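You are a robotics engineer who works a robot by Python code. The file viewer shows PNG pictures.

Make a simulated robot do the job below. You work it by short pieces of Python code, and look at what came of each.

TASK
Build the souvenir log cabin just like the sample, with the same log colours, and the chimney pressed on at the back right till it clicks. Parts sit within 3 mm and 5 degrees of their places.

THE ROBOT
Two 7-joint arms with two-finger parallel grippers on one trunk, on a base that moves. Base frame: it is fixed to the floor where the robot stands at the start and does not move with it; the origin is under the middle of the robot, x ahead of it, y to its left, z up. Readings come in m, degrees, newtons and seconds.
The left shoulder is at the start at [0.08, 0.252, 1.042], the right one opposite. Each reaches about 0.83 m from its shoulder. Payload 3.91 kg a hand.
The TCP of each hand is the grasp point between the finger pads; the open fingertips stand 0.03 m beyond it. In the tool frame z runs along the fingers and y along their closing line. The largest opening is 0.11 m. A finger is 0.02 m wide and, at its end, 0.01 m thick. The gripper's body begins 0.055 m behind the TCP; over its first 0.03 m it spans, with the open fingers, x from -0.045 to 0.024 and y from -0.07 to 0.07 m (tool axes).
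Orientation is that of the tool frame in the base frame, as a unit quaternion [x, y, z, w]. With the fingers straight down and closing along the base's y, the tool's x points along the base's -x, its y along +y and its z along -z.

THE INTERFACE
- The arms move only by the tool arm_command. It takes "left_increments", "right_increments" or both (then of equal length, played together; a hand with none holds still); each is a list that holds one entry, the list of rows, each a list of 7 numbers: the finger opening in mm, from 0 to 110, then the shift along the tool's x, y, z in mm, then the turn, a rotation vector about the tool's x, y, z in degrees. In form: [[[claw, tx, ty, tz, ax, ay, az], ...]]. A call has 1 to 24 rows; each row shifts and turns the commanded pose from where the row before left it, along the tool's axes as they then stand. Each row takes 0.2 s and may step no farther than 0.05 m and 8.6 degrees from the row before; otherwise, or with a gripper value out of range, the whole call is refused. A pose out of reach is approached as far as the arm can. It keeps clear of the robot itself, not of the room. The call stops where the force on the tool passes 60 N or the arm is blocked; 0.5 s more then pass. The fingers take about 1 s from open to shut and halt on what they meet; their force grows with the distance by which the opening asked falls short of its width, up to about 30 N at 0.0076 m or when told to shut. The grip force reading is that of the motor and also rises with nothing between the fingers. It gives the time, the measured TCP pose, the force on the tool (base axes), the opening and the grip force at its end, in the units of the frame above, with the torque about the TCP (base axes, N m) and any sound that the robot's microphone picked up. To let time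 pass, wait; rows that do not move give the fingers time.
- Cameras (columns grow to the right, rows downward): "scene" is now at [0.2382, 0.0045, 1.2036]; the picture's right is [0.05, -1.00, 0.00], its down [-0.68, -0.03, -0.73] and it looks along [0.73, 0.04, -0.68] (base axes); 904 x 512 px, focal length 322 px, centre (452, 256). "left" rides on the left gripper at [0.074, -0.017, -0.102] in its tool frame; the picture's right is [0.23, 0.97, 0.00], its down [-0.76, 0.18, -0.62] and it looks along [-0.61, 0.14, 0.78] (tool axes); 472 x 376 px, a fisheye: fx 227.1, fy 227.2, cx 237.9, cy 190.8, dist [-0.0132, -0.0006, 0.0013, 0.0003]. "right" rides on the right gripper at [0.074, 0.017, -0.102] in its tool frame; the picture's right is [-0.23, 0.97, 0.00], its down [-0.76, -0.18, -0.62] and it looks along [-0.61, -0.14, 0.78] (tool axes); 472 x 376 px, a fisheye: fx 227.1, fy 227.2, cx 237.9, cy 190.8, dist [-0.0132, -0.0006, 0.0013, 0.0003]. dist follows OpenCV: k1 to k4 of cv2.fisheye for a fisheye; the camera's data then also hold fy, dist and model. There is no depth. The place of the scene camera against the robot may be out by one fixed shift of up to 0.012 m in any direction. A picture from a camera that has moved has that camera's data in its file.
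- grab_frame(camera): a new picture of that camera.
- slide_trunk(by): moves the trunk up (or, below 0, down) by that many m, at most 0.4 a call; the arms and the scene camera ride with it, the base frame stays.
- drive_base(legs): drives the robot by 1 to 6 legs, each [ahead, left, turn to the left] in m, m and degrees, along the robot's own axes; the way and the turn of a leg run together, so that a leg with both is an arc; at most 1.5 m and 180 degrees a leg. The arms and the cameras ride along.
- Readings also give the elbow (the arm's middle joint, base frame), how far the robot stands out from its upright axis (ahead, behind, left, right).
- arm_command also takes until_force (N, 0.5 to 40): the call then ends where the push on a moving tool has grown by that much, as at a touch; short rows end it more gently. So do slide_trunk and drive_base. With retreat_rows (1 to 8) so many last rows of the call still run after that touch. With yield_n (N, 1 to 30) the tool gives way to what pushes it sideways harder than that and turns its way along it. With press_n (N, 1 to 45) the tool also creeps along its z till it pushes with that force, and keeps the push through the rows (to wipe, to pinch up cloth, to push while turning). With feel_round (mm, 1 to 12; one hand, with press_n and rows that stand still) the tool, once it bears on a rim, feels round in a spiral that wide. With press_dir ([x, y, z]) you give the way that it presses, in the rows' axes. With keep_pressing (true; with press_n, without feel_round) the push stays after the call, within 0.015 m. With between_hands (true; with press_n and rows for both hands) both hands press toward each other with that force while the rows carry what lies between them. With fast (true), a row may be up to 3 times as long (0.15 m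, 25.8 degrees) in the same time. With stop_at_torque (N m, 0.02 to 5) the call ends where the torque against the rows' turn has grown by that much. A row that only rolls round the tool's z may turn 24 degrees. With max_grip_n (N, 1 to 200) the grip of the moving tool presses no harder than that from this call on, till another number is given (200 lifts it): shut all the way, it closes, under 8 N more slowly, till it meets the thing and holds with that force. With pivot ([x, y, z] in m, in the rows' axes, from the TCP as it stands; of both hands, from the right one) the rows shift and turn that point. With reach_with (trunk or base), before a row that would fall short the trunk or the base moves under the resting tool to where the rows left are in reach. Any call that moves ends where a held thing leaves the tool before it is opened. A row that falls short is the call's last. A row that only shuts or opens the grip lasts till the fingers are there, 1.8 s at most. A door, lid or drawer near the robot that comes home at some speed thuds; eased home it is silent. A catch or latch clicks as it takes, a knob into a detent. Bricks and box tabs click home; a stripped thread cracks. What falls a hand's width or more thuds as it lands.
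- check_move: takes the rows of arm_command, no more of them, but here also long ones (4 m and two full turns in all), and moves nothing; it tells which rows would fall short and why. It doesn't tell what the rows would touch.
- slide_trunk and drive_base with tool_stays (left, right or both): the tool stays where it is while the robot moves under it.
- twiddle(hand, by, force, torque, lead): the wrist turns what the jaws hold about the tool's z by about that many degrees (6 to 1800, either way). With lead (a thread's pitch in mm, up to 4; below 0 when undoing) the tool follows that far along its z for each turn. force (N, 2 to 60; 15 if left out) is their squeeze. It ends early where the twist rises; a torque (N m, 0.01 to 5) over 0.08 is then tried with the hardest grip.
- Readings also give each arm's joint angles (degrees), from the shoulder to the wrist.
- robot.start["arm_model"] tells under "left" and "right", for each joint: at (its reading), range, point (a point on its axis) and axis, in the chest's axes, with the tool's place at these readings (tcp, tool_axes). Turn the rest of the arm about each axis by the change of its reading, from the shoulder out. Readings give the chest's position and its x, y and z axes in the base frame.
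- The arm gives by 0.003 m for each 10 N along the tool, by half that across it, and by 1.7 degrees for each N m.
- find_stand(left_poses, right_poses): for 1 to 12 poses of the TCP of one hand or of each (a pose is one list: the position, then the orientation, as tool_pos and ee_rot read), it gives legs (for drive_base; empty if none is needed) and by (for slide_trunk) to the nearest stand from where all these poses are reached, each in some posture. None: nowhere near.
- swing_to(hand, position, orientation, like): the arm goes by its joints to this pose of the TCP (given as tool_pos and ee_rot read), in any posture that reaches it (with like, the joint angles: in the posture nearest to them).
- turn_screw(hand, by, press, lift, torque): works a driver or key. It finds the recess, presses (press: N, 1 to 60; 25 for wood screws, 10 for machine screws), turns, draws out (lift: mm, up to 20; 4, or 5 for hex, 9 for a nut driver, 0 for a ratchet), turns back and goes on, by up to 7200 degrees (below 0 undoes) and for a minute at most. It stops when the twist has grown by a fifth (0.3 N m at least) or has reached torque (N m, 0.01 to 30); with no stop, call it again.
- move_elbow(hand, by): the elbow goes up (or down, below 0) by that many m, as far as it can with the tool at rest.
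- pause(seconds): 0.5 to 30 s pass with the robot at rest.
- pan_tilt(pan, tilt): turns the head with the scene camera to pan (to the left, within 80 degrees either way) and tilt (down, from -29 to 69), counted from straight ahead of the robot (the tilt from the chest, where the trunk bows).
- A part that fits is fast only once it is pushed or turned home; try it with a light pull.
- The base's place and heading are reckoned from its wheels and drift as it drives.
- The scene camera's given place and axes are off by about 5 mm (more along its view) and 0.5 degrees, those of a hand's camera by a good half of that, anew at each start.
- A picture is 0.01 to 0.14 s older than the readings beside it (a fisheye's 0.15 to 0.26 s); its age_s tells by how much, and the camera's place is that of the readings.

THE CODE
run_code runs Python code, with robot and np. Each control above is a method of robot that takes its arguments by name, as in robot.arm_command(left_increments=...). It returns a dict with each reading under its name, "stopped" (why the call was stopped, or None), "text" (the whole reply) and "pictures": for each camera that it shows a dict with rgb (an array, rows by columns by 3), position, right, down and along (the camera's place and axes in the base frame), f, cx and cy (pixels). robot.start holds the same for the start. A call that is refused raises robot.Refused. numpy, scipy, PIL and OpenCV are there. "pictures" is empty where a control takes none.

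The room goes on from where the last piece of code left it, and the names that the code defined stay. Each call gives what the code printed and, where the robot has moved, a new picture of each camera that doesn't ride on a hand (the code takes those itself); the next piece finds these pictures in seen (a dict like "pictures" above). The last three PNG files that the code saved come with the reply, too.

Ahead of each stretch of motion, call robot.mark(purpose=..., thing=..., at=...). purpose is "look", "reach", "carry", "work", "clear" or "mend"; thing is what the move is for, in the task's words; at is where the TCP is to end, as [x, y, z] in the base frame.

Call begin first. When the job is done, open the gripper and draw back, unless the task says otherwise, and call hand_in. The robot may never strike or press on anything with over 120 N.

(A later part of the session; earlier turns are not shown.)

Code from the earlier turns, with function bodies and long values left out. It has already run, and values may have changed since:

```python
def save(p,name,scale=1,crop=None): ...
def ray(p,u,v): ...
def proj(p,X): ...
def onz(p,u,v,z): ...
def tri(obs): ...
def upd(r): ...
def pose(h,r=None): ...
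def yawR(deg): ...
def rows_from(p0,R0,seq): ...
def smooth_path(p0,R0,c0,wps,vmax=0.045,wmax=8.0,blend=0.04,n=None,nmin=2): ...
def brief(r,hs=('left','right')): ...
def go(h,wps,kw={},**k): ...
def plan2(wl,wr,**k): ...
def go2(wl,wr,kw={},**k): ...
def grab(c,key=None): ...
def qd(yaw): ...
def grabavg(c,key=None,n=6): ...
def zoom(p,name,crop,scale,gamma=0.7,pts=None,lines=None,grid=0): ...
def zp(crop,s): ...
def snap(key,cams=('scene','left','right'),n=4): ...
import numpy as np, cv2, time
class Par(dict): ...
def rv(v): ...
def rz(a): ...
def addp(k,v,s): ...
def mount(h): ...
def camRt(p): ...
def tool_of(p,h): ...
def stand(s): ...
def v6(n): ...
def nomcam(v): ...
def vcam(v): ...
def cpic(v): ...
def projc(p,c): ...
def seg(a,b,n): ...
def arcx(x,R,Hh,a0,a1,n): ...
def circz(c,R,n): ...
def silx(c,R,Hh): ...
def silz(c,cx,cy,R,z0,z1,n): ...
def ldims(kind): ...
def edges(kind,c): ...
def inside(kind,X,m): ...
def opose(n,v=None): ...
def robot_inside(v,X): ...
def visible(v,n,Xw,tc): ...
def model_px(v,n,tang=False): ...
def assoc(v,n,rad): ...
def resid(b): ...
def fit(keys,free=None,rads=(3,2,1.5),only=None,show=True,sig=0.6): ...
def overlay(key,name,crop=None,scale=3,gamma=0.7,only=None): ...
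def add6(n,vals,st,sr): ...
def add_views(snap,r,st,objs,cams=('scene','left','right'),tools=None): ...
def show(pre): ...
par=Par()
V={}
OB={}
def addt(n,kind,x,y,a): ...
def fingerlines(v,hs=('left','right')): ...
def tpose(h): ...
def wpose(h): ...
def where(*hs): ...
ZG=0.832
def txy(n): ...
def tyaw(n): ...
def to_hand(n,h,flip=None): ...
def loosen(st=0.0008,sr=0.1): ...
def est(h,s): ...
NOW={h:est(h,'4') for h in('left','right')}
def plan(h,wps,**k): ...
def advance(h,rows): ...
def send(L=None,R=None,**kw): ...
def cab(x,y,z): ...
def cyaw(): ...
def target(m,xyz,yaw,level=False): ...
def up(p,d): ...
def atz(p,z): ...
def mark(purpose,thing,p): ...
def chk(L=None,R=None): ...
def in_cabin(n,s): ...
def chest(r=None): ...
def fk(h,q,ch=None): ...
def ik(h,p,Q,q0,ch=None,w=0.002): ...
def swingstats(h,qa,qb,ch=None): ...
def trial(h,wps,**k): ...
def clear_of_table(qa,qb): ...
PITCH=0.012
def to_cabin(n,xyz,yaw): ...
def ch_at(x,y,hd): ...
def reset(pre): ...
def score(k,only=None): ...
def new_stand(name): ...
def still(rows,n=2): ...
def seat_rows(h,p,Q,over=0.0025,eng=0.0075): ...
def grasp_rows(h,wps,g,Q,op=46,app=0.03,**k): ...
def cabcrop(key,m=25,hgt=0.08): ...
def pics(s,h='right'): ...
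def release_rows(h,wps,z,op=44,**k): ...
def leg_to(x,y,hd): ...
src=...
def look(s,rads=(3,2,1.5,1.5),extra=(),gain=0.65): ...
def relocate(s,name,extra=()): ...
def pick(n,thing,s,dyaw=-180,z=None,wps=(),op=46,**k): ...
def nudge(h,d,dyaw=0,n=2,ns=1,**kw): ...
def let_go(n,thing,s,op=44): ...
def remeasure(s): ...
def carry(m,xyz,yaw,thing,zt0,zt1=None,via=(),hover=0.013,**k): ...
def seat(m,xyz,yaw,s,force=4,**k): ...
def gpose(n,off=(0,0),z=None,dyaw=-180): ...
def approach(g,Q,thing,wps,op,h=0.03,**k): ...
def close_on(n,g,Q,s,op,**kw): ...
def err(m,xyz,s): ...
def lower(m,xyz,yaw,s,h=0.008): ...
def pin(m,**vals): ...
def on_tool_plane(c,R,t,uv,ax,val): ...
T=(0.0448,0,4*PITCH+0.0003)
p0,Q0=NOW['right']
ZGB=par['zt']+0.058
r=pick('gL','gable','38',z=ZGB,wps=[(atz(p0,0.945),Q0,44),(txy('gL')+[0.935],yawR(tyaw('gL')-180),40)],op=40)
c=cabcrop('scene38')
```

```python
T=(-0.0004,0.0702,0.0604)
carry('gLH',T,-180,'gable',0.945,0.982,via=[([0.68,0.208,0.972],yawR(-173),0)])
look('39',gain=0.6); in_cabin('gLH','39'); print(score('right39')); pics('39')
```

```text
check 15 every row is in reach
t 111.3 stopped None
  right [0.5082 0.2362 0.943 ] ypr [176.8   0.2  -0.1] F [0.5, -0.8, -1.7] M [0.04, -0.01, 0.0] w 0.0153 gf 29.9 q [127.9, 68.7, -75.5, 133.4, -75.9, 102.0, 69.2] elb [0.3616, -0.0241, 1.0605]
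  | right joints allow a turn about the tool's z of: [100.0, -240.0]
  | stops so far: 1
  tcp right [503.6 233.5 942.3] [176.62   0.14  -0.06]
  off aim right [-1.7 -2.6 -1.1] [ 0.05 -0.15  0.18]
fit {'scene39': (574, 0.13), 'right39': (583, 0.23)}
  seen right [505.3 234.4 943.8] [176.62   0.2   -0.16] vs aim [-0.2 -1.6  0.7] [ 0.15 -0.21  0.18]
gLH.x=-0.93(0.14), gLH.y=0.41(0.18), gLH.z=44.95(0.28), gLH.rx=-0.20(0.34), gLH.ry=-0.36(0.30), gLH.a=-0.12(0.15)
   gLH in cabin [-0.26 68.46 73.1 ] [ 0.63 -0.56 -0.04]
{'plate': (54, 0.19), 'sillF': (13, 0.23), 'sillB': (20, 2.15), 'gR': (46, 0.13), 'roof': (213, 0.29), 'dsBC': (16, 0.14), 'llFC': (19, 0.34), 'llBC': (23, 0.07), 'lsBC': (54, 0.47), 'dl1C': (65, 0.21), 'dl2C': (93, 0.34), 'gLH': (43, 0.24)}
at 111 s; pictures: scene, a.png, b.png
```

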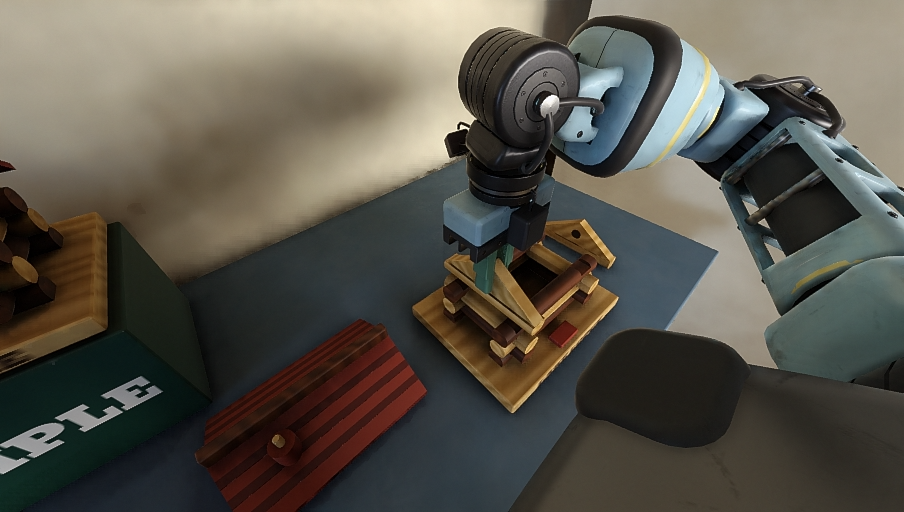

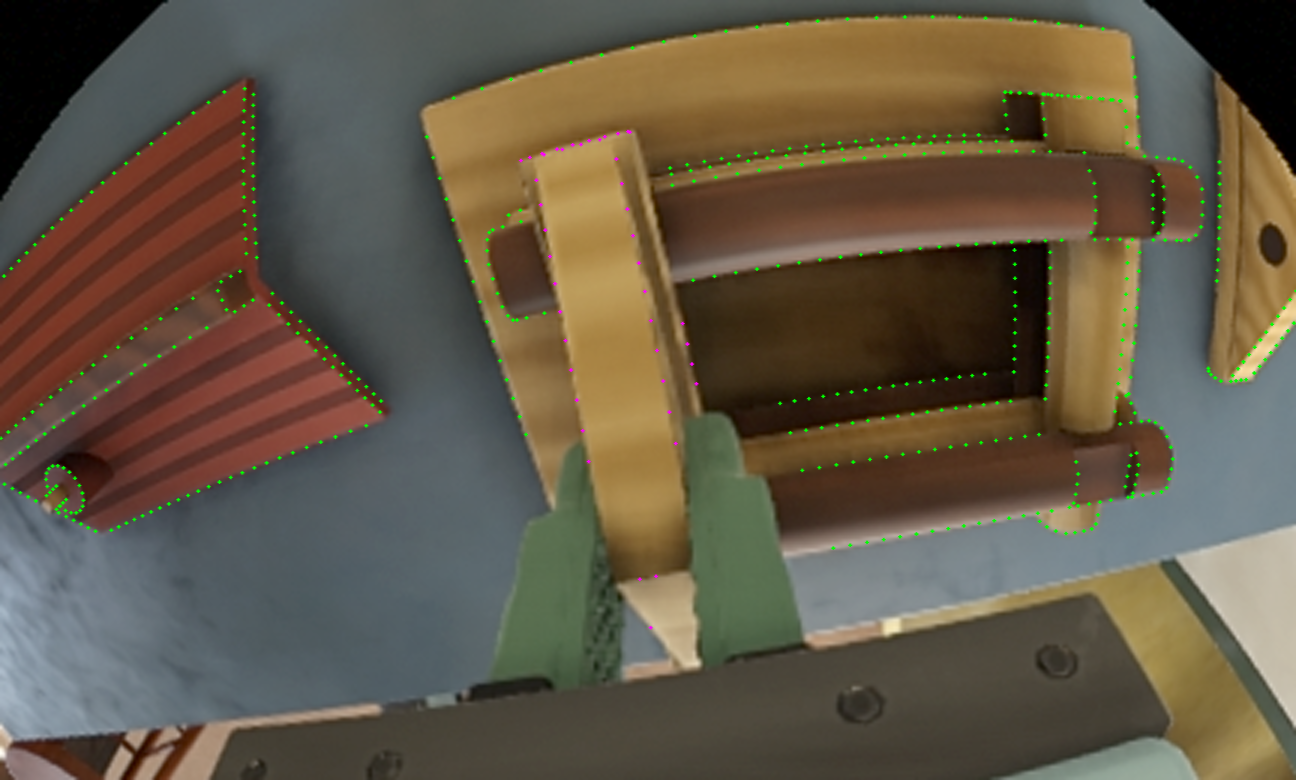

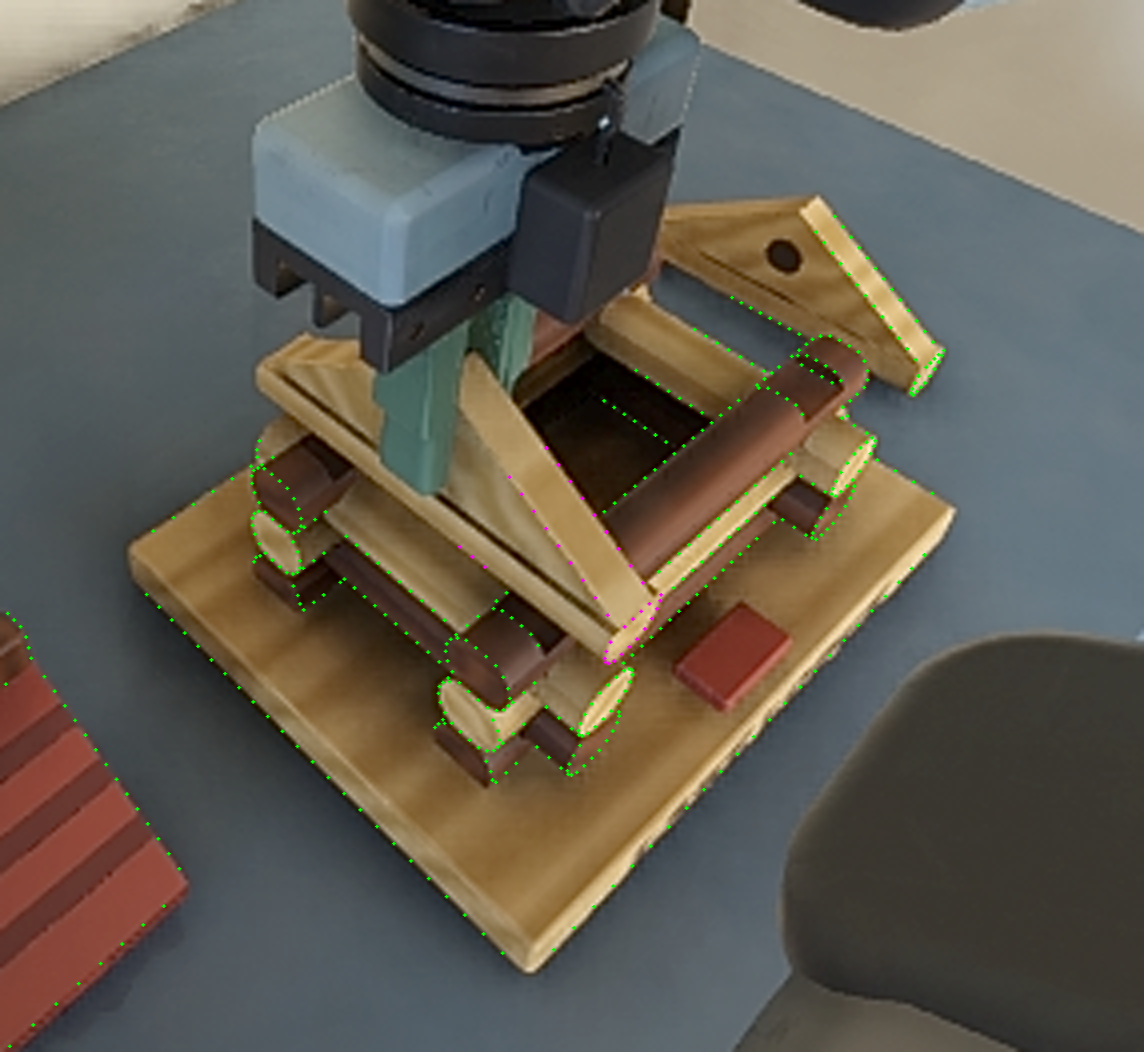

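```python
pin('gLH',y=0.00025)
r=lower('gLH',T,-180,'40'); e=err('gLH',T,'40'); print(e)
if not r['stopped'] and np.abs(e[:2]).max()<1.6: r=seat('gLH',T,-180,'41',eng=0.0065)
```

```text
t 112.3 stopped None
  right [0.5099 0.2391 0.9393] ypr [176.4   0.2  -0.1] F [0.9, -0.6, -0.8] M [0.02, -0.02, 0.02] w 0.0153 gf 29.7 q [127.3, 68.4, -75.8, 133.6, -76.6, 101.6, 70.0] elb [0.3631, -0.0253, 1.058]
  | right joints allow a turn about the tool's z of: [100.0, -240.0]
  | stops so far: 1
  tcp right [505.3 236.9 938.3] [176.26   0.15  -0.17]
  off aim right [ 0.1  0.4 -0.9] [ 0.16 -0.16  0.27]
fit {'scene40': (571, 0.14), 'right40': (595, 0.26)}
  seen right [505.8 236.5 939.3] [176.17   0.13  -0.14] vs aim [0.3 0.4 0.2] [ 0.13 -0.14  0.18]
gLH.x=-0.72(0.12), gLH.y=0.26(0.06), gLH.z=44.96(0.22), gLH.rx=0.03(0.22), gLH.ry=-0.55(0.26), gLH.a=-0.14(0.05)
   gLH in cabin [ 0.19 70.72 68.62] [ 0.16 -0.68  0.17]
[0.5879 0.5238 8.2213]
t 113.7 stopped None
  right [0.5102 0.2379 0.9294] ypr [176.3   0.    0.2] F [-0.4, 0.0, 2.6] M [0.02, 0.02, 0.02] w 0.0153 gf 30.0 q [126.1, 68.5, -76.4, 133.9, -77.9, 101.1, 69.9] elb [0.3617, -0.0251, 1.0591]
  | right joints allow a turn about the tool's z of: [100.0, -240.0]
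  | stops so far: 1
  tcp right [505.3 236.5 929.9] [176.19  -0.16   0.16]
  off aim right [ 0.4 -0.4  0.4] [-0.15  0.17  0.17]
fit {'scene41': (552, 0.14), 'right41': (582, 0.26)}
  seen right [505.9 236.3 930.4] [176.13  -0.16   0.19] vs aim [0.6 0.2 1.9] [-0.18  0.17  0.12]
gLH.x=-0.92(0.12), gLH.y=0.28(0.06), gLH.z=44.85(0.22), gLH.rx=0.08(0.22), gLH.ry=-0.32(0.25), gLH.a=-0.13(0.05)
   gLH in cabin [-0.14 70.23 59.87] [ 0.14 -0.16 -0.11]
at 114 s; pictures: scene, a.png, b.png
```

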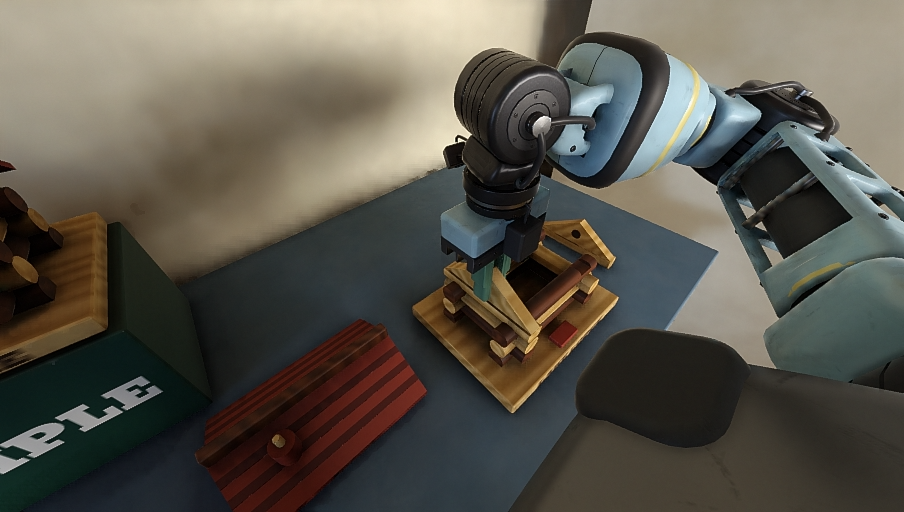

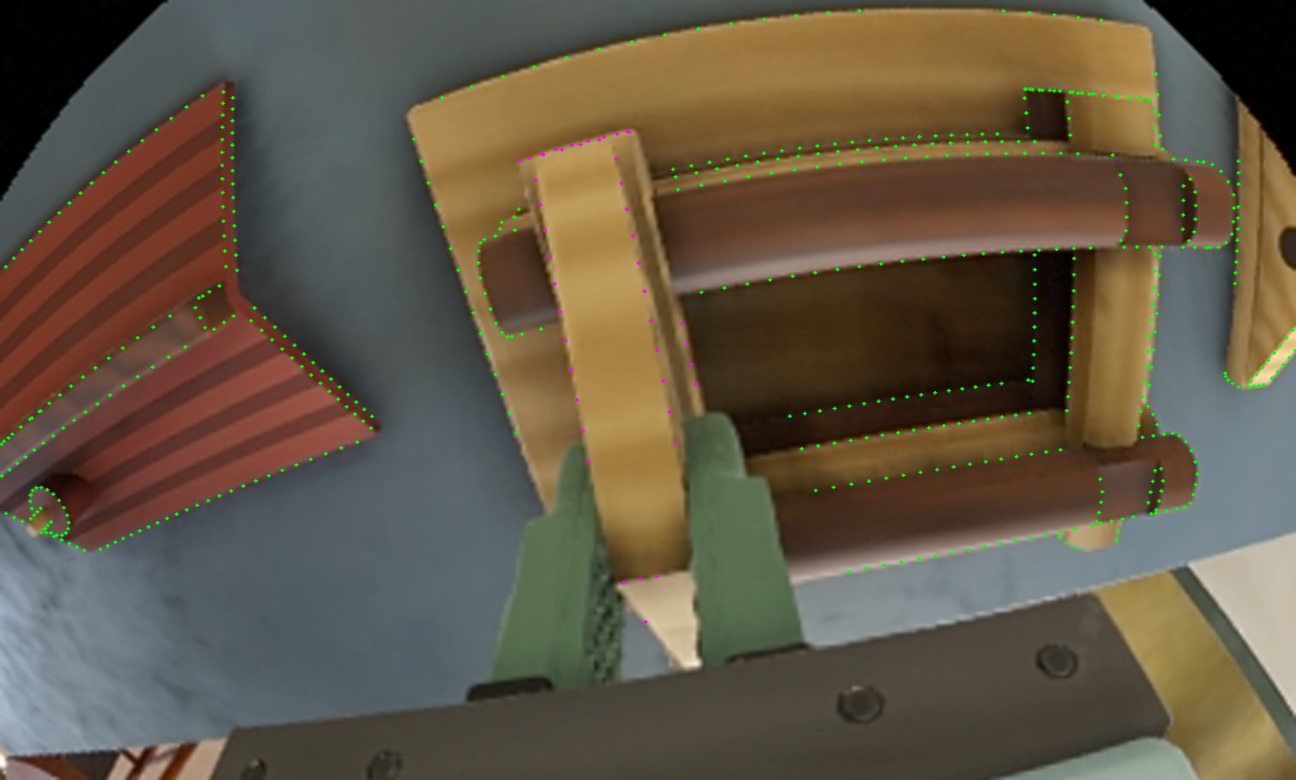

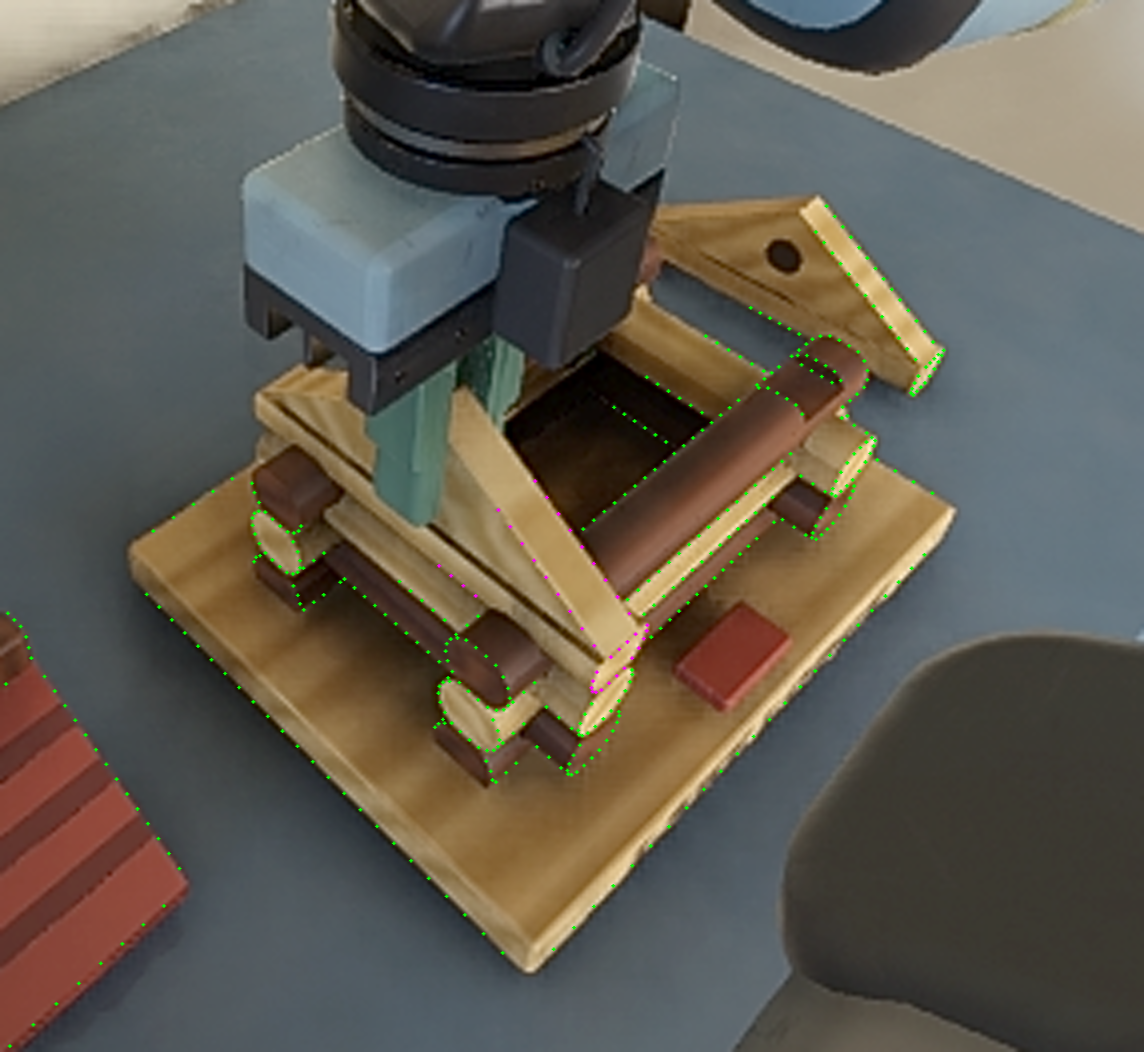

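```python
let_go('gL','gable','41',op=40); p0,Q0=NOW['right']
r=pick('gR','gable','42',z=ZGB,wps=[(atz(p0,0.998),Q0,40),(txy('gR')+[0.95],yawR(tyaw('gR')-180),40)],op=40); remeasure(['42'])
assert 0.013<r['right_gripper_width']<0.018
T=(-0.0004,-0.0697,0.0602)
carry('gRH',T,-180,'gable',0.975,0.982)
look('43',gain=0.6); in_cabin('gRH','43'); print(score('right43')); pics('43')
```

```text
t 114.3 stopped None
  right [0.5093 0.2379 0.9296] ypr [176.3  -0.1   0.2] F [0.1, -0.7, -0.1] M [0.01, 0.02, -0.02] w 0.0402 gf 0.0 q [126.0, 68.5, -76.5, 134.0, -78.0, 100.9, 69.9] elb [0.3617, -0.0251, 1.0591]
  | right joints allow a turn about the tool's z of: [100.0, -240.0]
  | stops so far: 1
  tcp right [504.2 235.7 927.3] [176.25  -0.2    0.19]
  off aim right [-0.9 -0.9 -1.9] [-0.07  0.11  0.16]
check 14 every row is in reach
t 117.9 stopped None
  right [ 0.513  -0.0312  0.8564] ypr [178.1   0.1  -0.1] F [0.4, -0.1, -0.6] M [-0.01, -0.06, 0.03] w 0.0151 gf 30.4 q [119.1, 96.7, -85.5, 107.8, -89.5, 90.1, 12.8] elb [0.2073, -0.0602, 1.0454]
  | right joints allow a turn about the tool's z of: [150.0, -180.0]
  | stops so far: 1
  tcp right [507.1 -33.3 856. ] [177.81   0.05   0.04]
  off aim right [-0.4 -1.3 -0. ] [-0.04 -0.05  0.2 ]
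gRH [ 0.6749 -0.9967 46.7736]
fit {'scene42': (750, 0.16), 'right42': (260, 0.24)}
  seen right [507.1 -32.7 856.7] [177.79   0.02   0.03] vs aim [-0.8 -0.3  1.1] [-0.03 -0.02  0.18]
gRH.x=0.55(0.10), gRH.y=0.26(0.21), gRH.z=47.14(0.32), gRH.rx=0.10(0.36), gRH.ry=0.09(0.29), gRH.a=-0.38(0.19)
{'plate': (31, 0.36), 'sillF': (4, 0.16), 'sillB': (16, 0.22), 'dsBC': (27, 0.45), 'dsAC': (6, 0.65), 'llFC': (6, 0.28), 'llBC': (37, 0.24), 'lsBC': (30, 0.13), 'lsAC': (7, 0.17), 'dl1C': (6, 1.07), 'dl2C': (73, 0.22), 'gLC': (10, 0.62), 'gRH': (44, 0.12)}
   dsBC. [ -0.2 -70.1  11.9] [ 0.   0.2 -0.6]
   dsAC. [-0.1 70.2 12.1] [0.  0.1 0. ]
   llFC. [-45.    0.1  24. ] [ 0.   0.2 89.8]
   llBC. [45.1 -0.  24.1] [-0.1 -0.1 89.9]
   lsBC. [ -0.4 -70.3  36.2] [-0.   0.  -0.3]
   lsAC. [-0.4 70.4 36.1] [-0.  0. -0.]
   dl1C. [-45.4   0.5  48.3] [-0.1 -0.  89.9]
   dl2C. [44.1  0.7 48.2] [-0.  -0.1 90. ]
   gLC. [-0.5 70.5 60.5] [-0.1 -0.   0.1]
check 12 every row is in reach
t 120.4 stopped None
  right [0.4984 0.0994 0.9444] ypr [176.4  -0.   -0.2] F [-0.3, 0.6, 0.4] M [-0.01, -0.03, 0.02] w 0.0151 gf 30.2 q [120.6, 89.4, -69.0, 125.6, -79.1, 104.6, 40.8] elb [0.2477, -0.0553, 1.051]
  | right joints allow a turn about the tool's z of: [130.0, -210.0]
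  | stops so far: 1
  tcp right [493.4  95.7 944.6] [176.35   0.05  -0.04]
  off aim right [-0.3 -0.6 -2.2] [ 0.03 -0.05  0.1 ]
fit {'scene43': (684, 0.12), 'right43': (468, 0.28)}
  seen right [494.3  96.6 946. ] [176.31   0.05  -0.12] vs aim [ 0.3 -0.1 -0.1] [ 0.11 -0.06  0.05]
gRH.x=0.53(0.10), gRH.y=0.61(0.24), gRH.z=47.86(0.25), gRH.rx=-0.83(0.39), gRH.ry=-0.26(0.25), gRH.a=-0.25(0.18)
   gRH in cabin [ -0.02 -70.06  72.38] [ 0.18 -0.31 -0.71]
{'plate': (51, 0.26), 'sillF': (11, 0.08), 'sillB': (20, 1.93), 'roof': (123, 0.25), 'dsAC': (20, 0.34), 'llFC': (12, 0.12), 'llBC': (21, 0.27), 'lsBC': (5, 0.97), 'lsAC': (26, 0.18), 'dl1C': (20, 0.46), 'dl2C': (53, 0.32), 'gLC': (89, 0.31), 'gRH': (47, 0.26)}
at 120 s; pictures: scene, c.png, a.png, b.png
```

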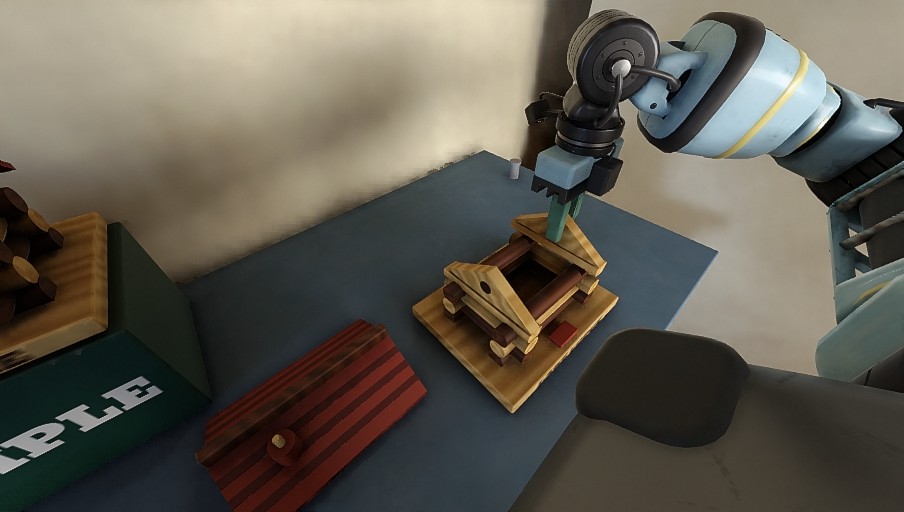

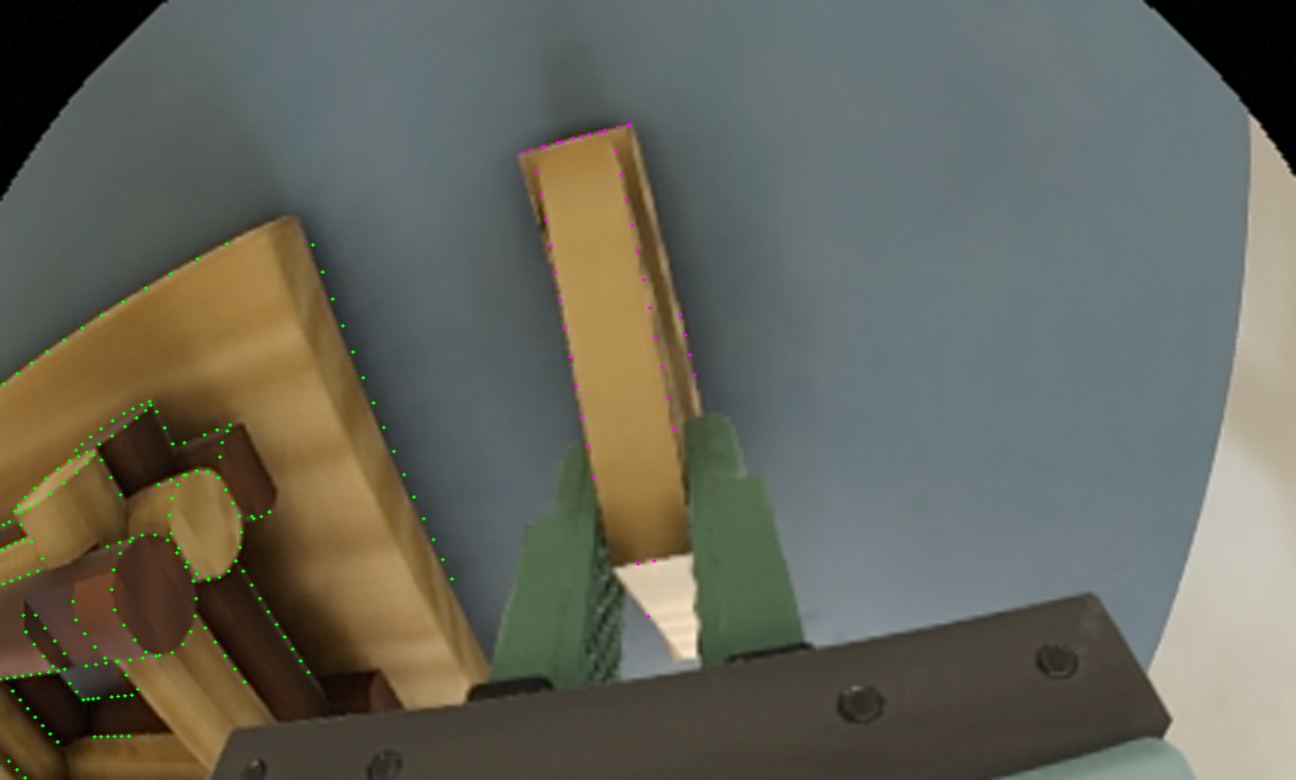

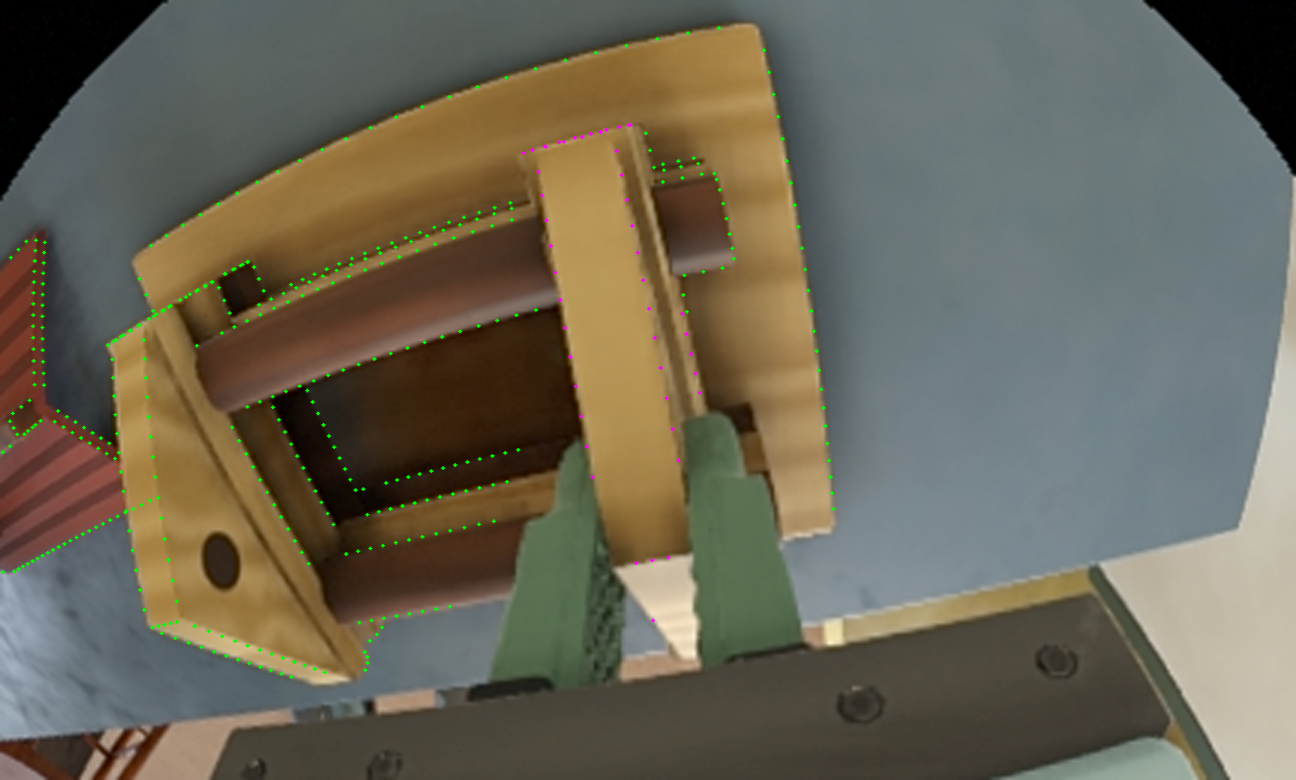

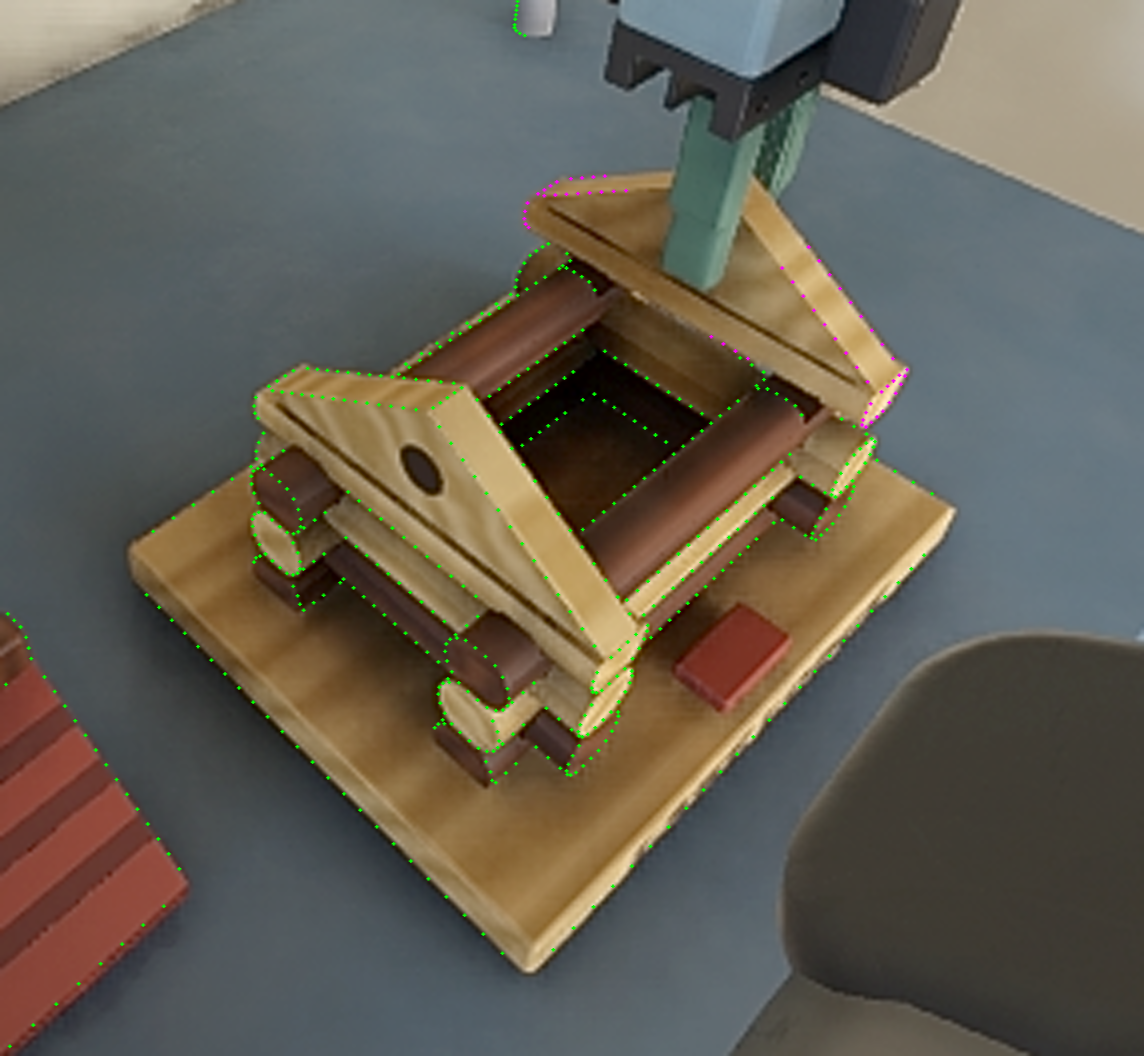

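```python
pin('gRH',y=0.0003,z=0.0475); r=seat('gRH',T,-180,'44')
```

```text
t 122.3 stopped stopped in row 6 (right hand): the force on the tool changed by as much as was asked; the commanded pose now lies on the row's line, as far along as the tool got
  right [0.4988 0.0981 0.9327] ypr [176.    0.1  -0.1] F [-0.5, -0.2, 1.1] M [0.01, -0.02, 0.0] w 0.0151 gf 29.7 q [119.0, 90.0, -69.8, 126.3, -80.5, 102.5, 41.0] elb [0.2447, -0.0585, 1.0508]
  | right joints allow a turn about the tool's z of: [130.0, -210.0]
  | stops so far: 1
  | stopped in row 6 (right hand): the force on the tool changed by as much as was asked; the commanded pose now lies on the row's line, as far along as the tool got
  tcp right [494.2  95.6 933. ] [175.72   0.1   -0.12]
  off aim right [ 0.2 -1.3  1.3] [ 0.11 -0.1  -0.4 ]
fit {'scene44': (664, 0.16), 'right44': (442, 0.31)}
  seen right [494.5  96.7 933.6] [175.72   0.1   -0.17] vs aim [ 0.6 -0.1  1.4] [ 0.16 -0.11 -0.41]
gRH.x=0.56(0.10), gRH.y=0.31(0.06), gRH.z=47.97(0.22), gRH.rx=-0.37(0.20), gRH.ry=-0.20(0.23), gRH.a=-0.26(0.05)
   gRH in cabin [  0.3  -69.59  59.92] [-0.42 -0.31 -0.2 ]
at 122 s; pictures: scene, a.png, b.png
```

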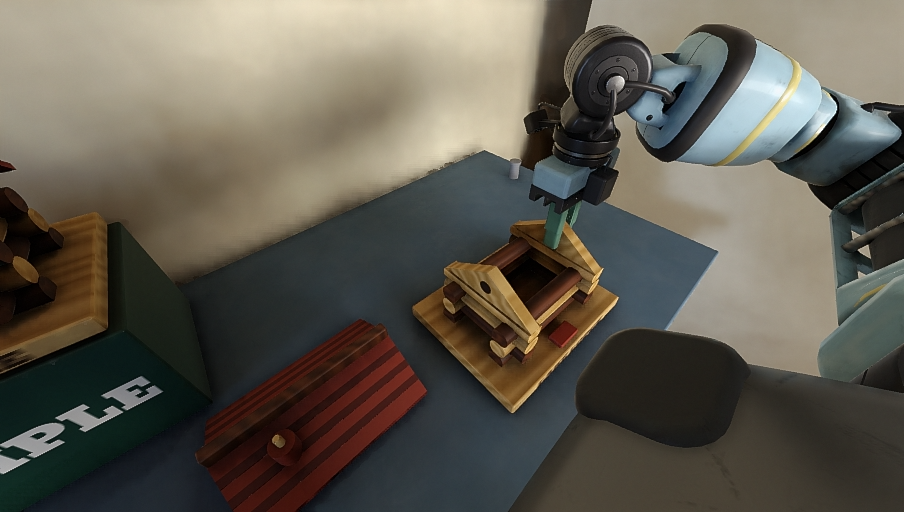

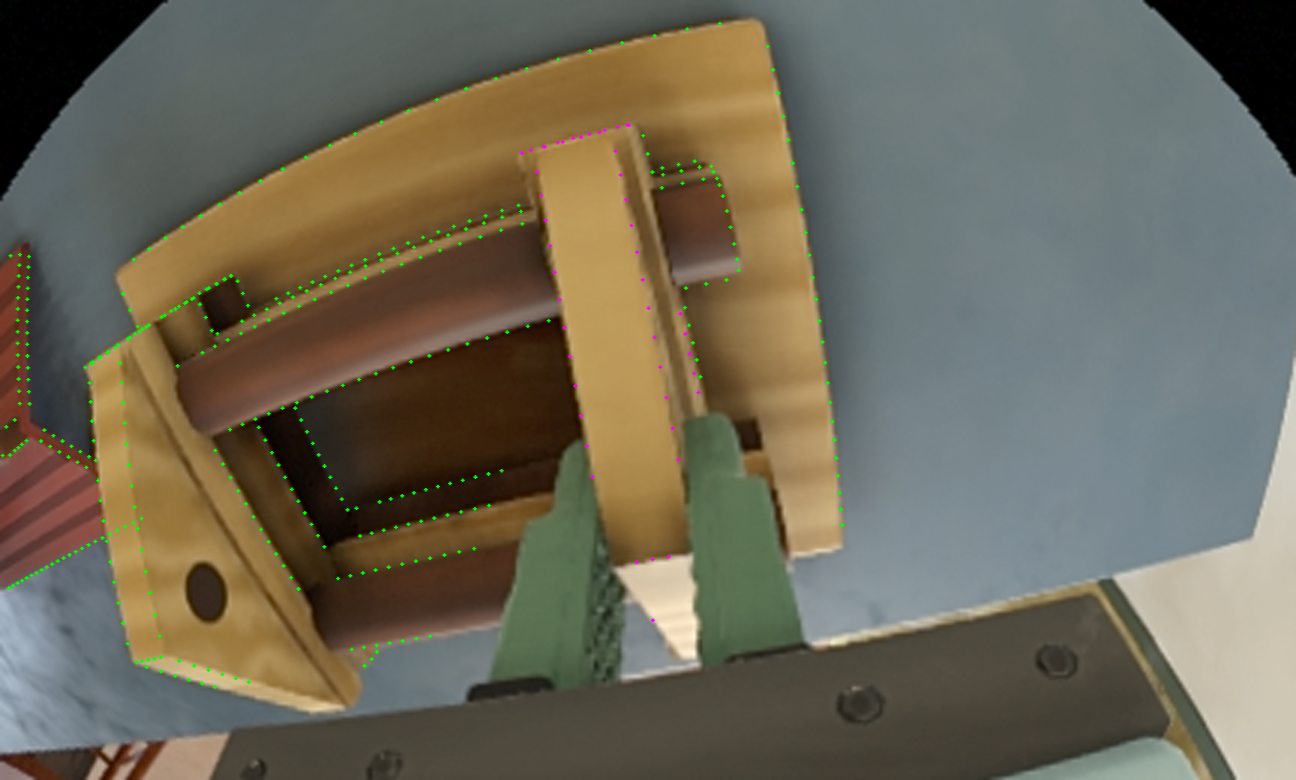

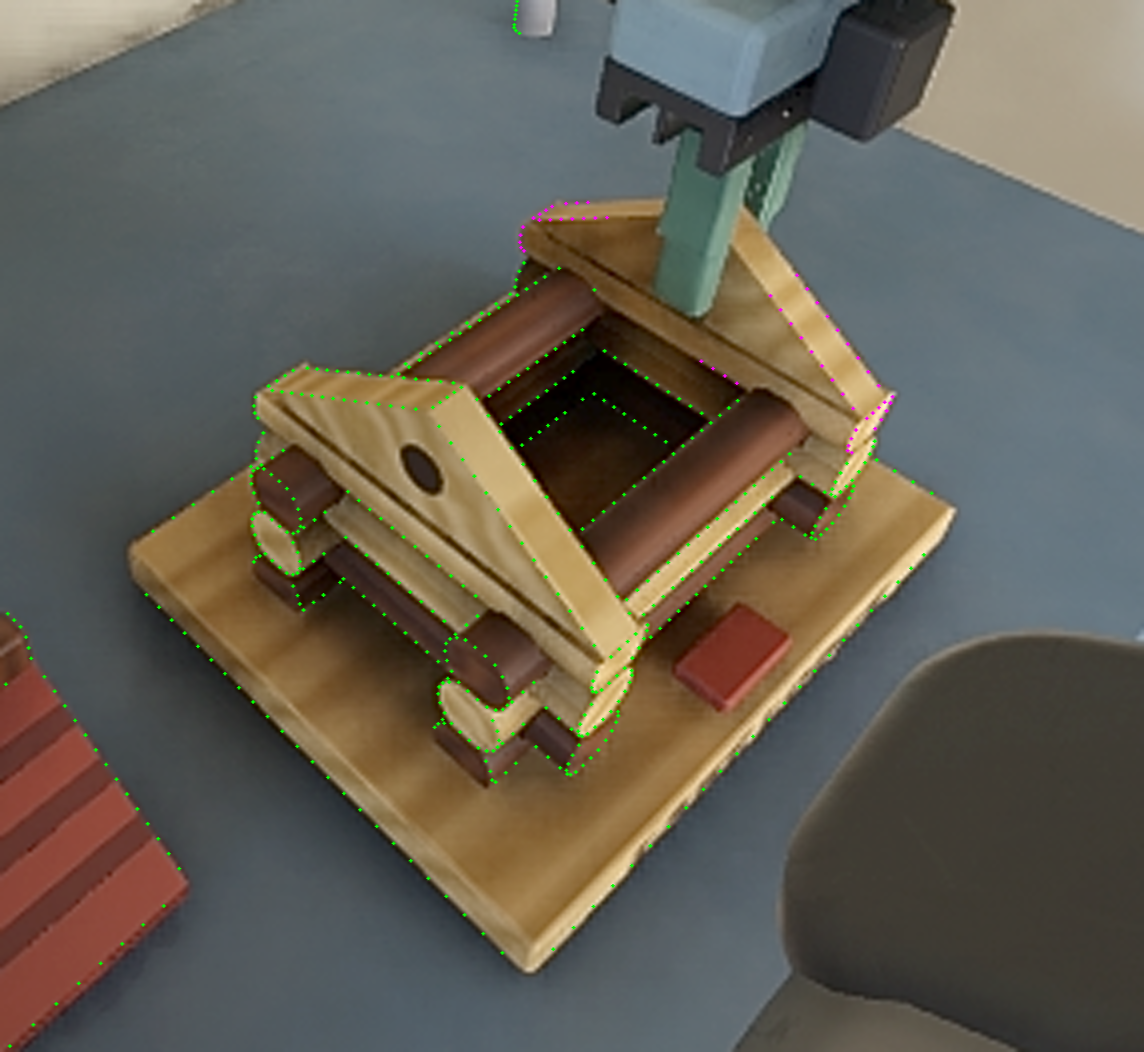

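```python
src=src.replace("""    if o['on']=='cabin':""","""    if o['on']=='free': return Rl,dt
    if o['on']=='parent':
        R,t=opose(o['parent'],v); return R@Rl,t+R@dt
    if o['on']=='cabin':"""); exec(src)
c2=cpic('scene5'); Zs=zp((130,0),5)
fr=tri([(c2,*Zs(812,790)),(cpic('scene17'),107,316)]); print('sample plate corner',fr)
zs=fr[0][2]; fl=onz(c2,*Zs(110,728),zs); br=onz(c2,*Zs(1078,560),zs); print(fl,br)
ctr=(fl+br)/2; yaw=np.arctan2(*(fl-fr[0])[1::-1])-np.pi/2
OB['sP']=dict(kind='plate',on='free'); add6('sP',[*ctr,0,0,yaw],0.01,[0.05,0.05,3]); SM=['sP']
def sadd(n,kind,x,y,z,a,s=0.0002,parent='sP'):
    OB[n]=dict(kind=kind,on='parent',parent=parent); add6(n,[x,y,z,0,0,np.radians(a)],s,0.05); SM.append(n)
oz=par['Oz']
for s in(-1,1):
    sadd('s0%d'%s,'sill',.045*s,0,oz,90)
    for k in(1,3): sadd('s%d%d'%(k,s),'short',0,.07*s,oz+.012*k,0)
    for k in(2,4): sadd('s%d%d'%(k,s),'long',.045*s,0,oz+.012*k,90)
    sadd('s5%d'%s,'gable',0,.07*s,oz+.06,0)
sadd('sR','roof',0,0,oz+.063,-90,[.001,.006,.004]); sadd('sC','chim',par['Kx'],par['Ky'],par['Kz'],0,[.001,.001,.006],'sR')
V['smp']=dict(V['scene5'],objs=SM); V['smp2']=dict(V['scene17'],objs=SM)
fit(['smp','smp2'],rads=(4,3,2,1.5,1.5),free=lambda k:k.startswith(('sP.','sR.','sC.'))); show(('sP.','sR.','sC.'))
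overlay('smp','a.png',(130,0,370,180),6,gamma=0.6)
ZR=par['zt']+0.0858; g,Q=gpose('roof',z=ZR); p0,Q0=NOW['right']; pf=cab(0,0,0.063+0.085); Qf=yawR(-274)
way=[(atz(p0,0.998),Q0,34),(atz(g,0.985),Q,34),(g,Q,34),(atz(g,0.96),Q,0),([0.56,0.40,1.025],yawR(-180),0),(atz(pf,1.035),Qf,0),(pf,Qf,0)]
print(robot.check_move(right_increments=[rows_from(p0,Q0,[(np.array(w[0]),w[1],w[2]) for w in way])])['text'])
q,e=ik('right',g,Q,np.array([120,30,-80,110,-90,98,-10.])); print(q.round(0),fk('right',q)[2][[1,3,5]])
```

```text
sample plate corner (array([0.6675, 0.5386, 0.9912]), [1.2, 1.2])
[0.7028 0.7721 0.9912] [0.8563 0.5147 0.9912]
fit {'scene5': (426, 0.47), 'scene17': (39, 0.89)}
sP.x=790.05(0.33), sP.y=647.01(0.21), sP.z=986.85(0.18), sP.rx=-0.10(0.04), sP.ry=-0.03(0.04), sP.a=-9.65(0.08), sR.x=-0.04(0.64), sR.y=4.55(0.56), sR.z=65.08(0.23), sR.rx=0.02(0.05), sR.ry=-0.04(0.04), sR.a=-89.99(0.05), sC.x=44.68(0.68), sC.y=33.12(0.81), sC.z=54.13(0.36), sC.rx=-0.00(0.05), sC.ry=-0.00(0.05), sC.a=-0.00(0.05)
every row is in reach
[120.  26. -81. 112. -90.  98.  -3.] [[0.2171 0.275  1.0421]
 [0.5278 0.1527 1.0287]
 [0.5833 0.4531 1.0734]]
at 122 s; pictures: scene, a.png
```

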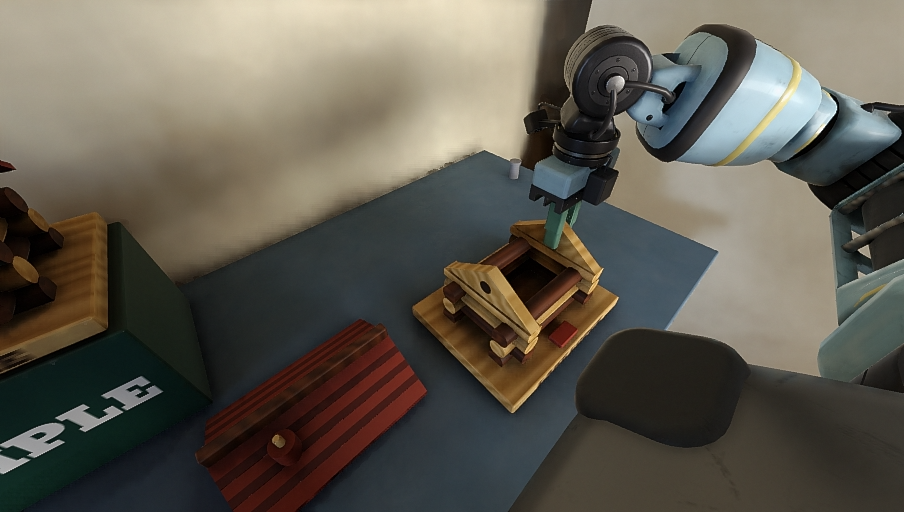

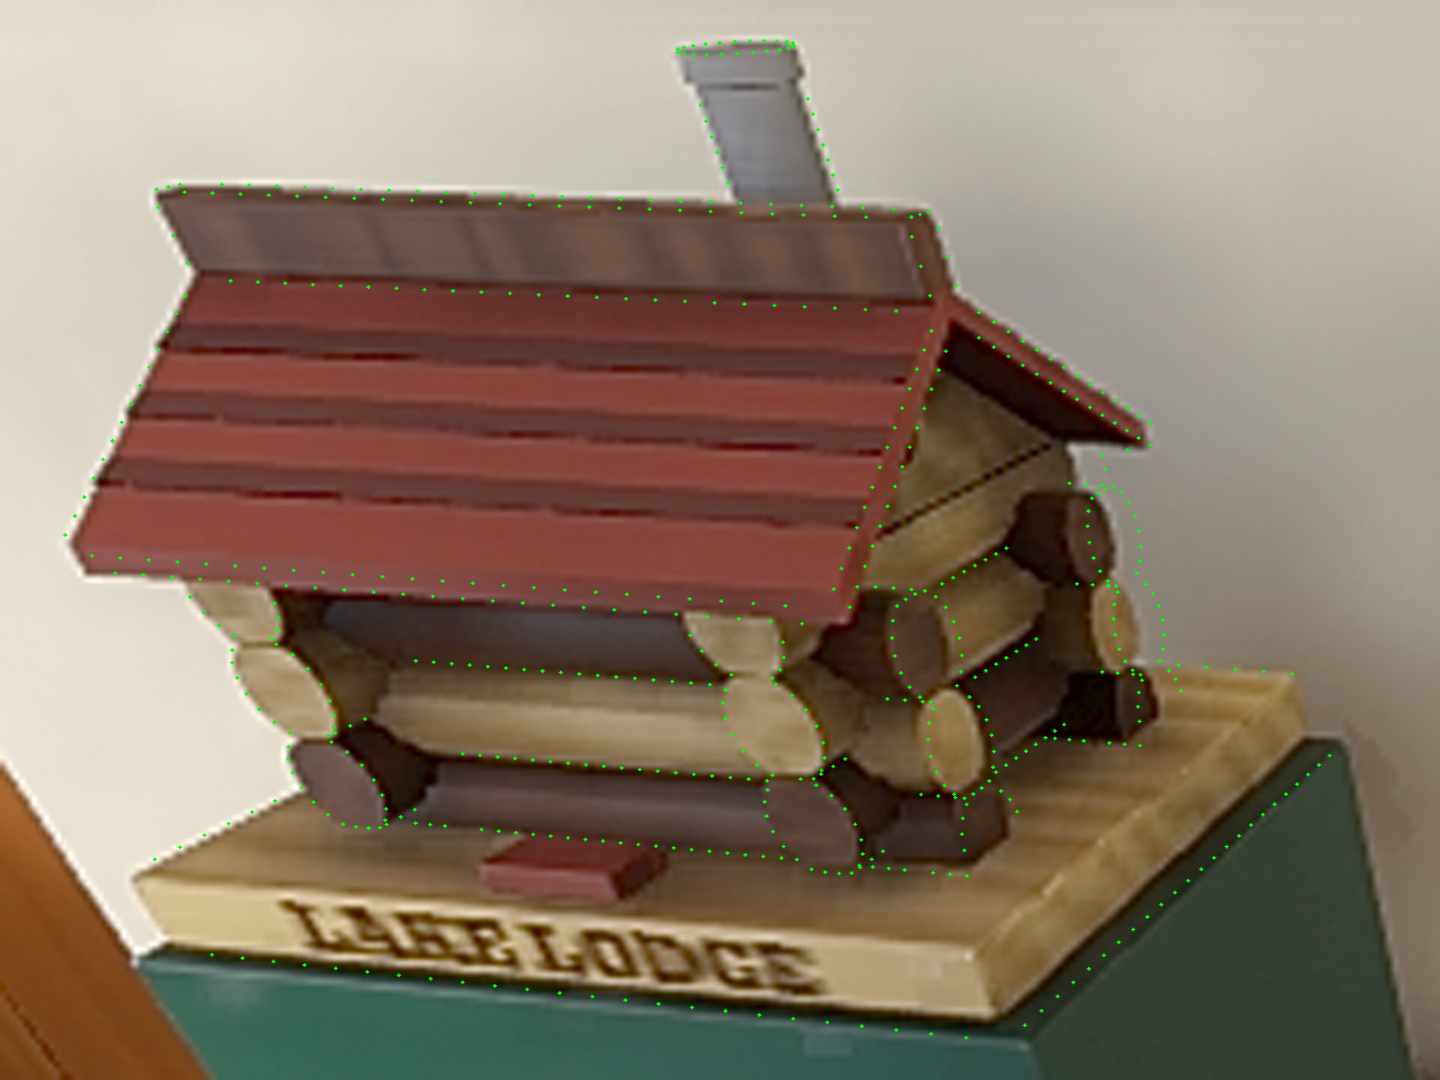

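```python
V['smp']['skip']=('sP','s0-1','s01'); V['smp2']['skip']=V['smp']['skip']
par['sP.a']=np.radians(-7.3); par['sP.y']=0.6515; par['sP.x']=0.791; par['sR.y']=0
fit(['smp','smp2'],rads=(3,2,2,1.5,1.5),free=lambda k:k.startswith(('sP.','sR.','sC.'))); show(('sP.','sR.','sC.'))
overlay('smp','a.png',(130,0,370,180),6,gamma=0.6)
q=np.array([116.8,33.2,-74.9,54.5,-101.2,96.2,4.9]); el=fk('right',q)[2][3]; print(el)
an=np.linspace(0,2*np.pi,30); Rs,ts=stand('stB')
zoom(cpic('scene38'),'b.png',(380,50,904,400),3,lines=[(el+np.stack([.045*np.cos(an),.045*np.sin(an),0*an+z],1))@Rs.T+ts for z in(-.05,.05)]);
```

```text
fit {'scene5': (367, 0.2), 'scene17': (28, 0.59)}
sP.x=804.62(0.45), sP.y=660.09(0.33), sP.z=981.43(0.20), sP.rx=-0.01(0.04), sP.ry=0.01(0.05), sP.a=-8.03(0.09), sR.x=0.79(0.64), sR.y=1.41(0.53), sR.z=68.32(0.22), sR.rx=-0.01(0.05), sR.ry=0.01(0.04), sR.a=-90.00(0.05), sC.x=45.34(0.64), sC.y=33.63(0.81), sC.z=54.85(0.37), sC.rx=-0.00(0.05), sC.ry=-0.00(0.05), sC.a=-0.00(0.05)
[0.5094 0.1153 1.016 ]
at 122 s; pictures: a.png, b.png
```

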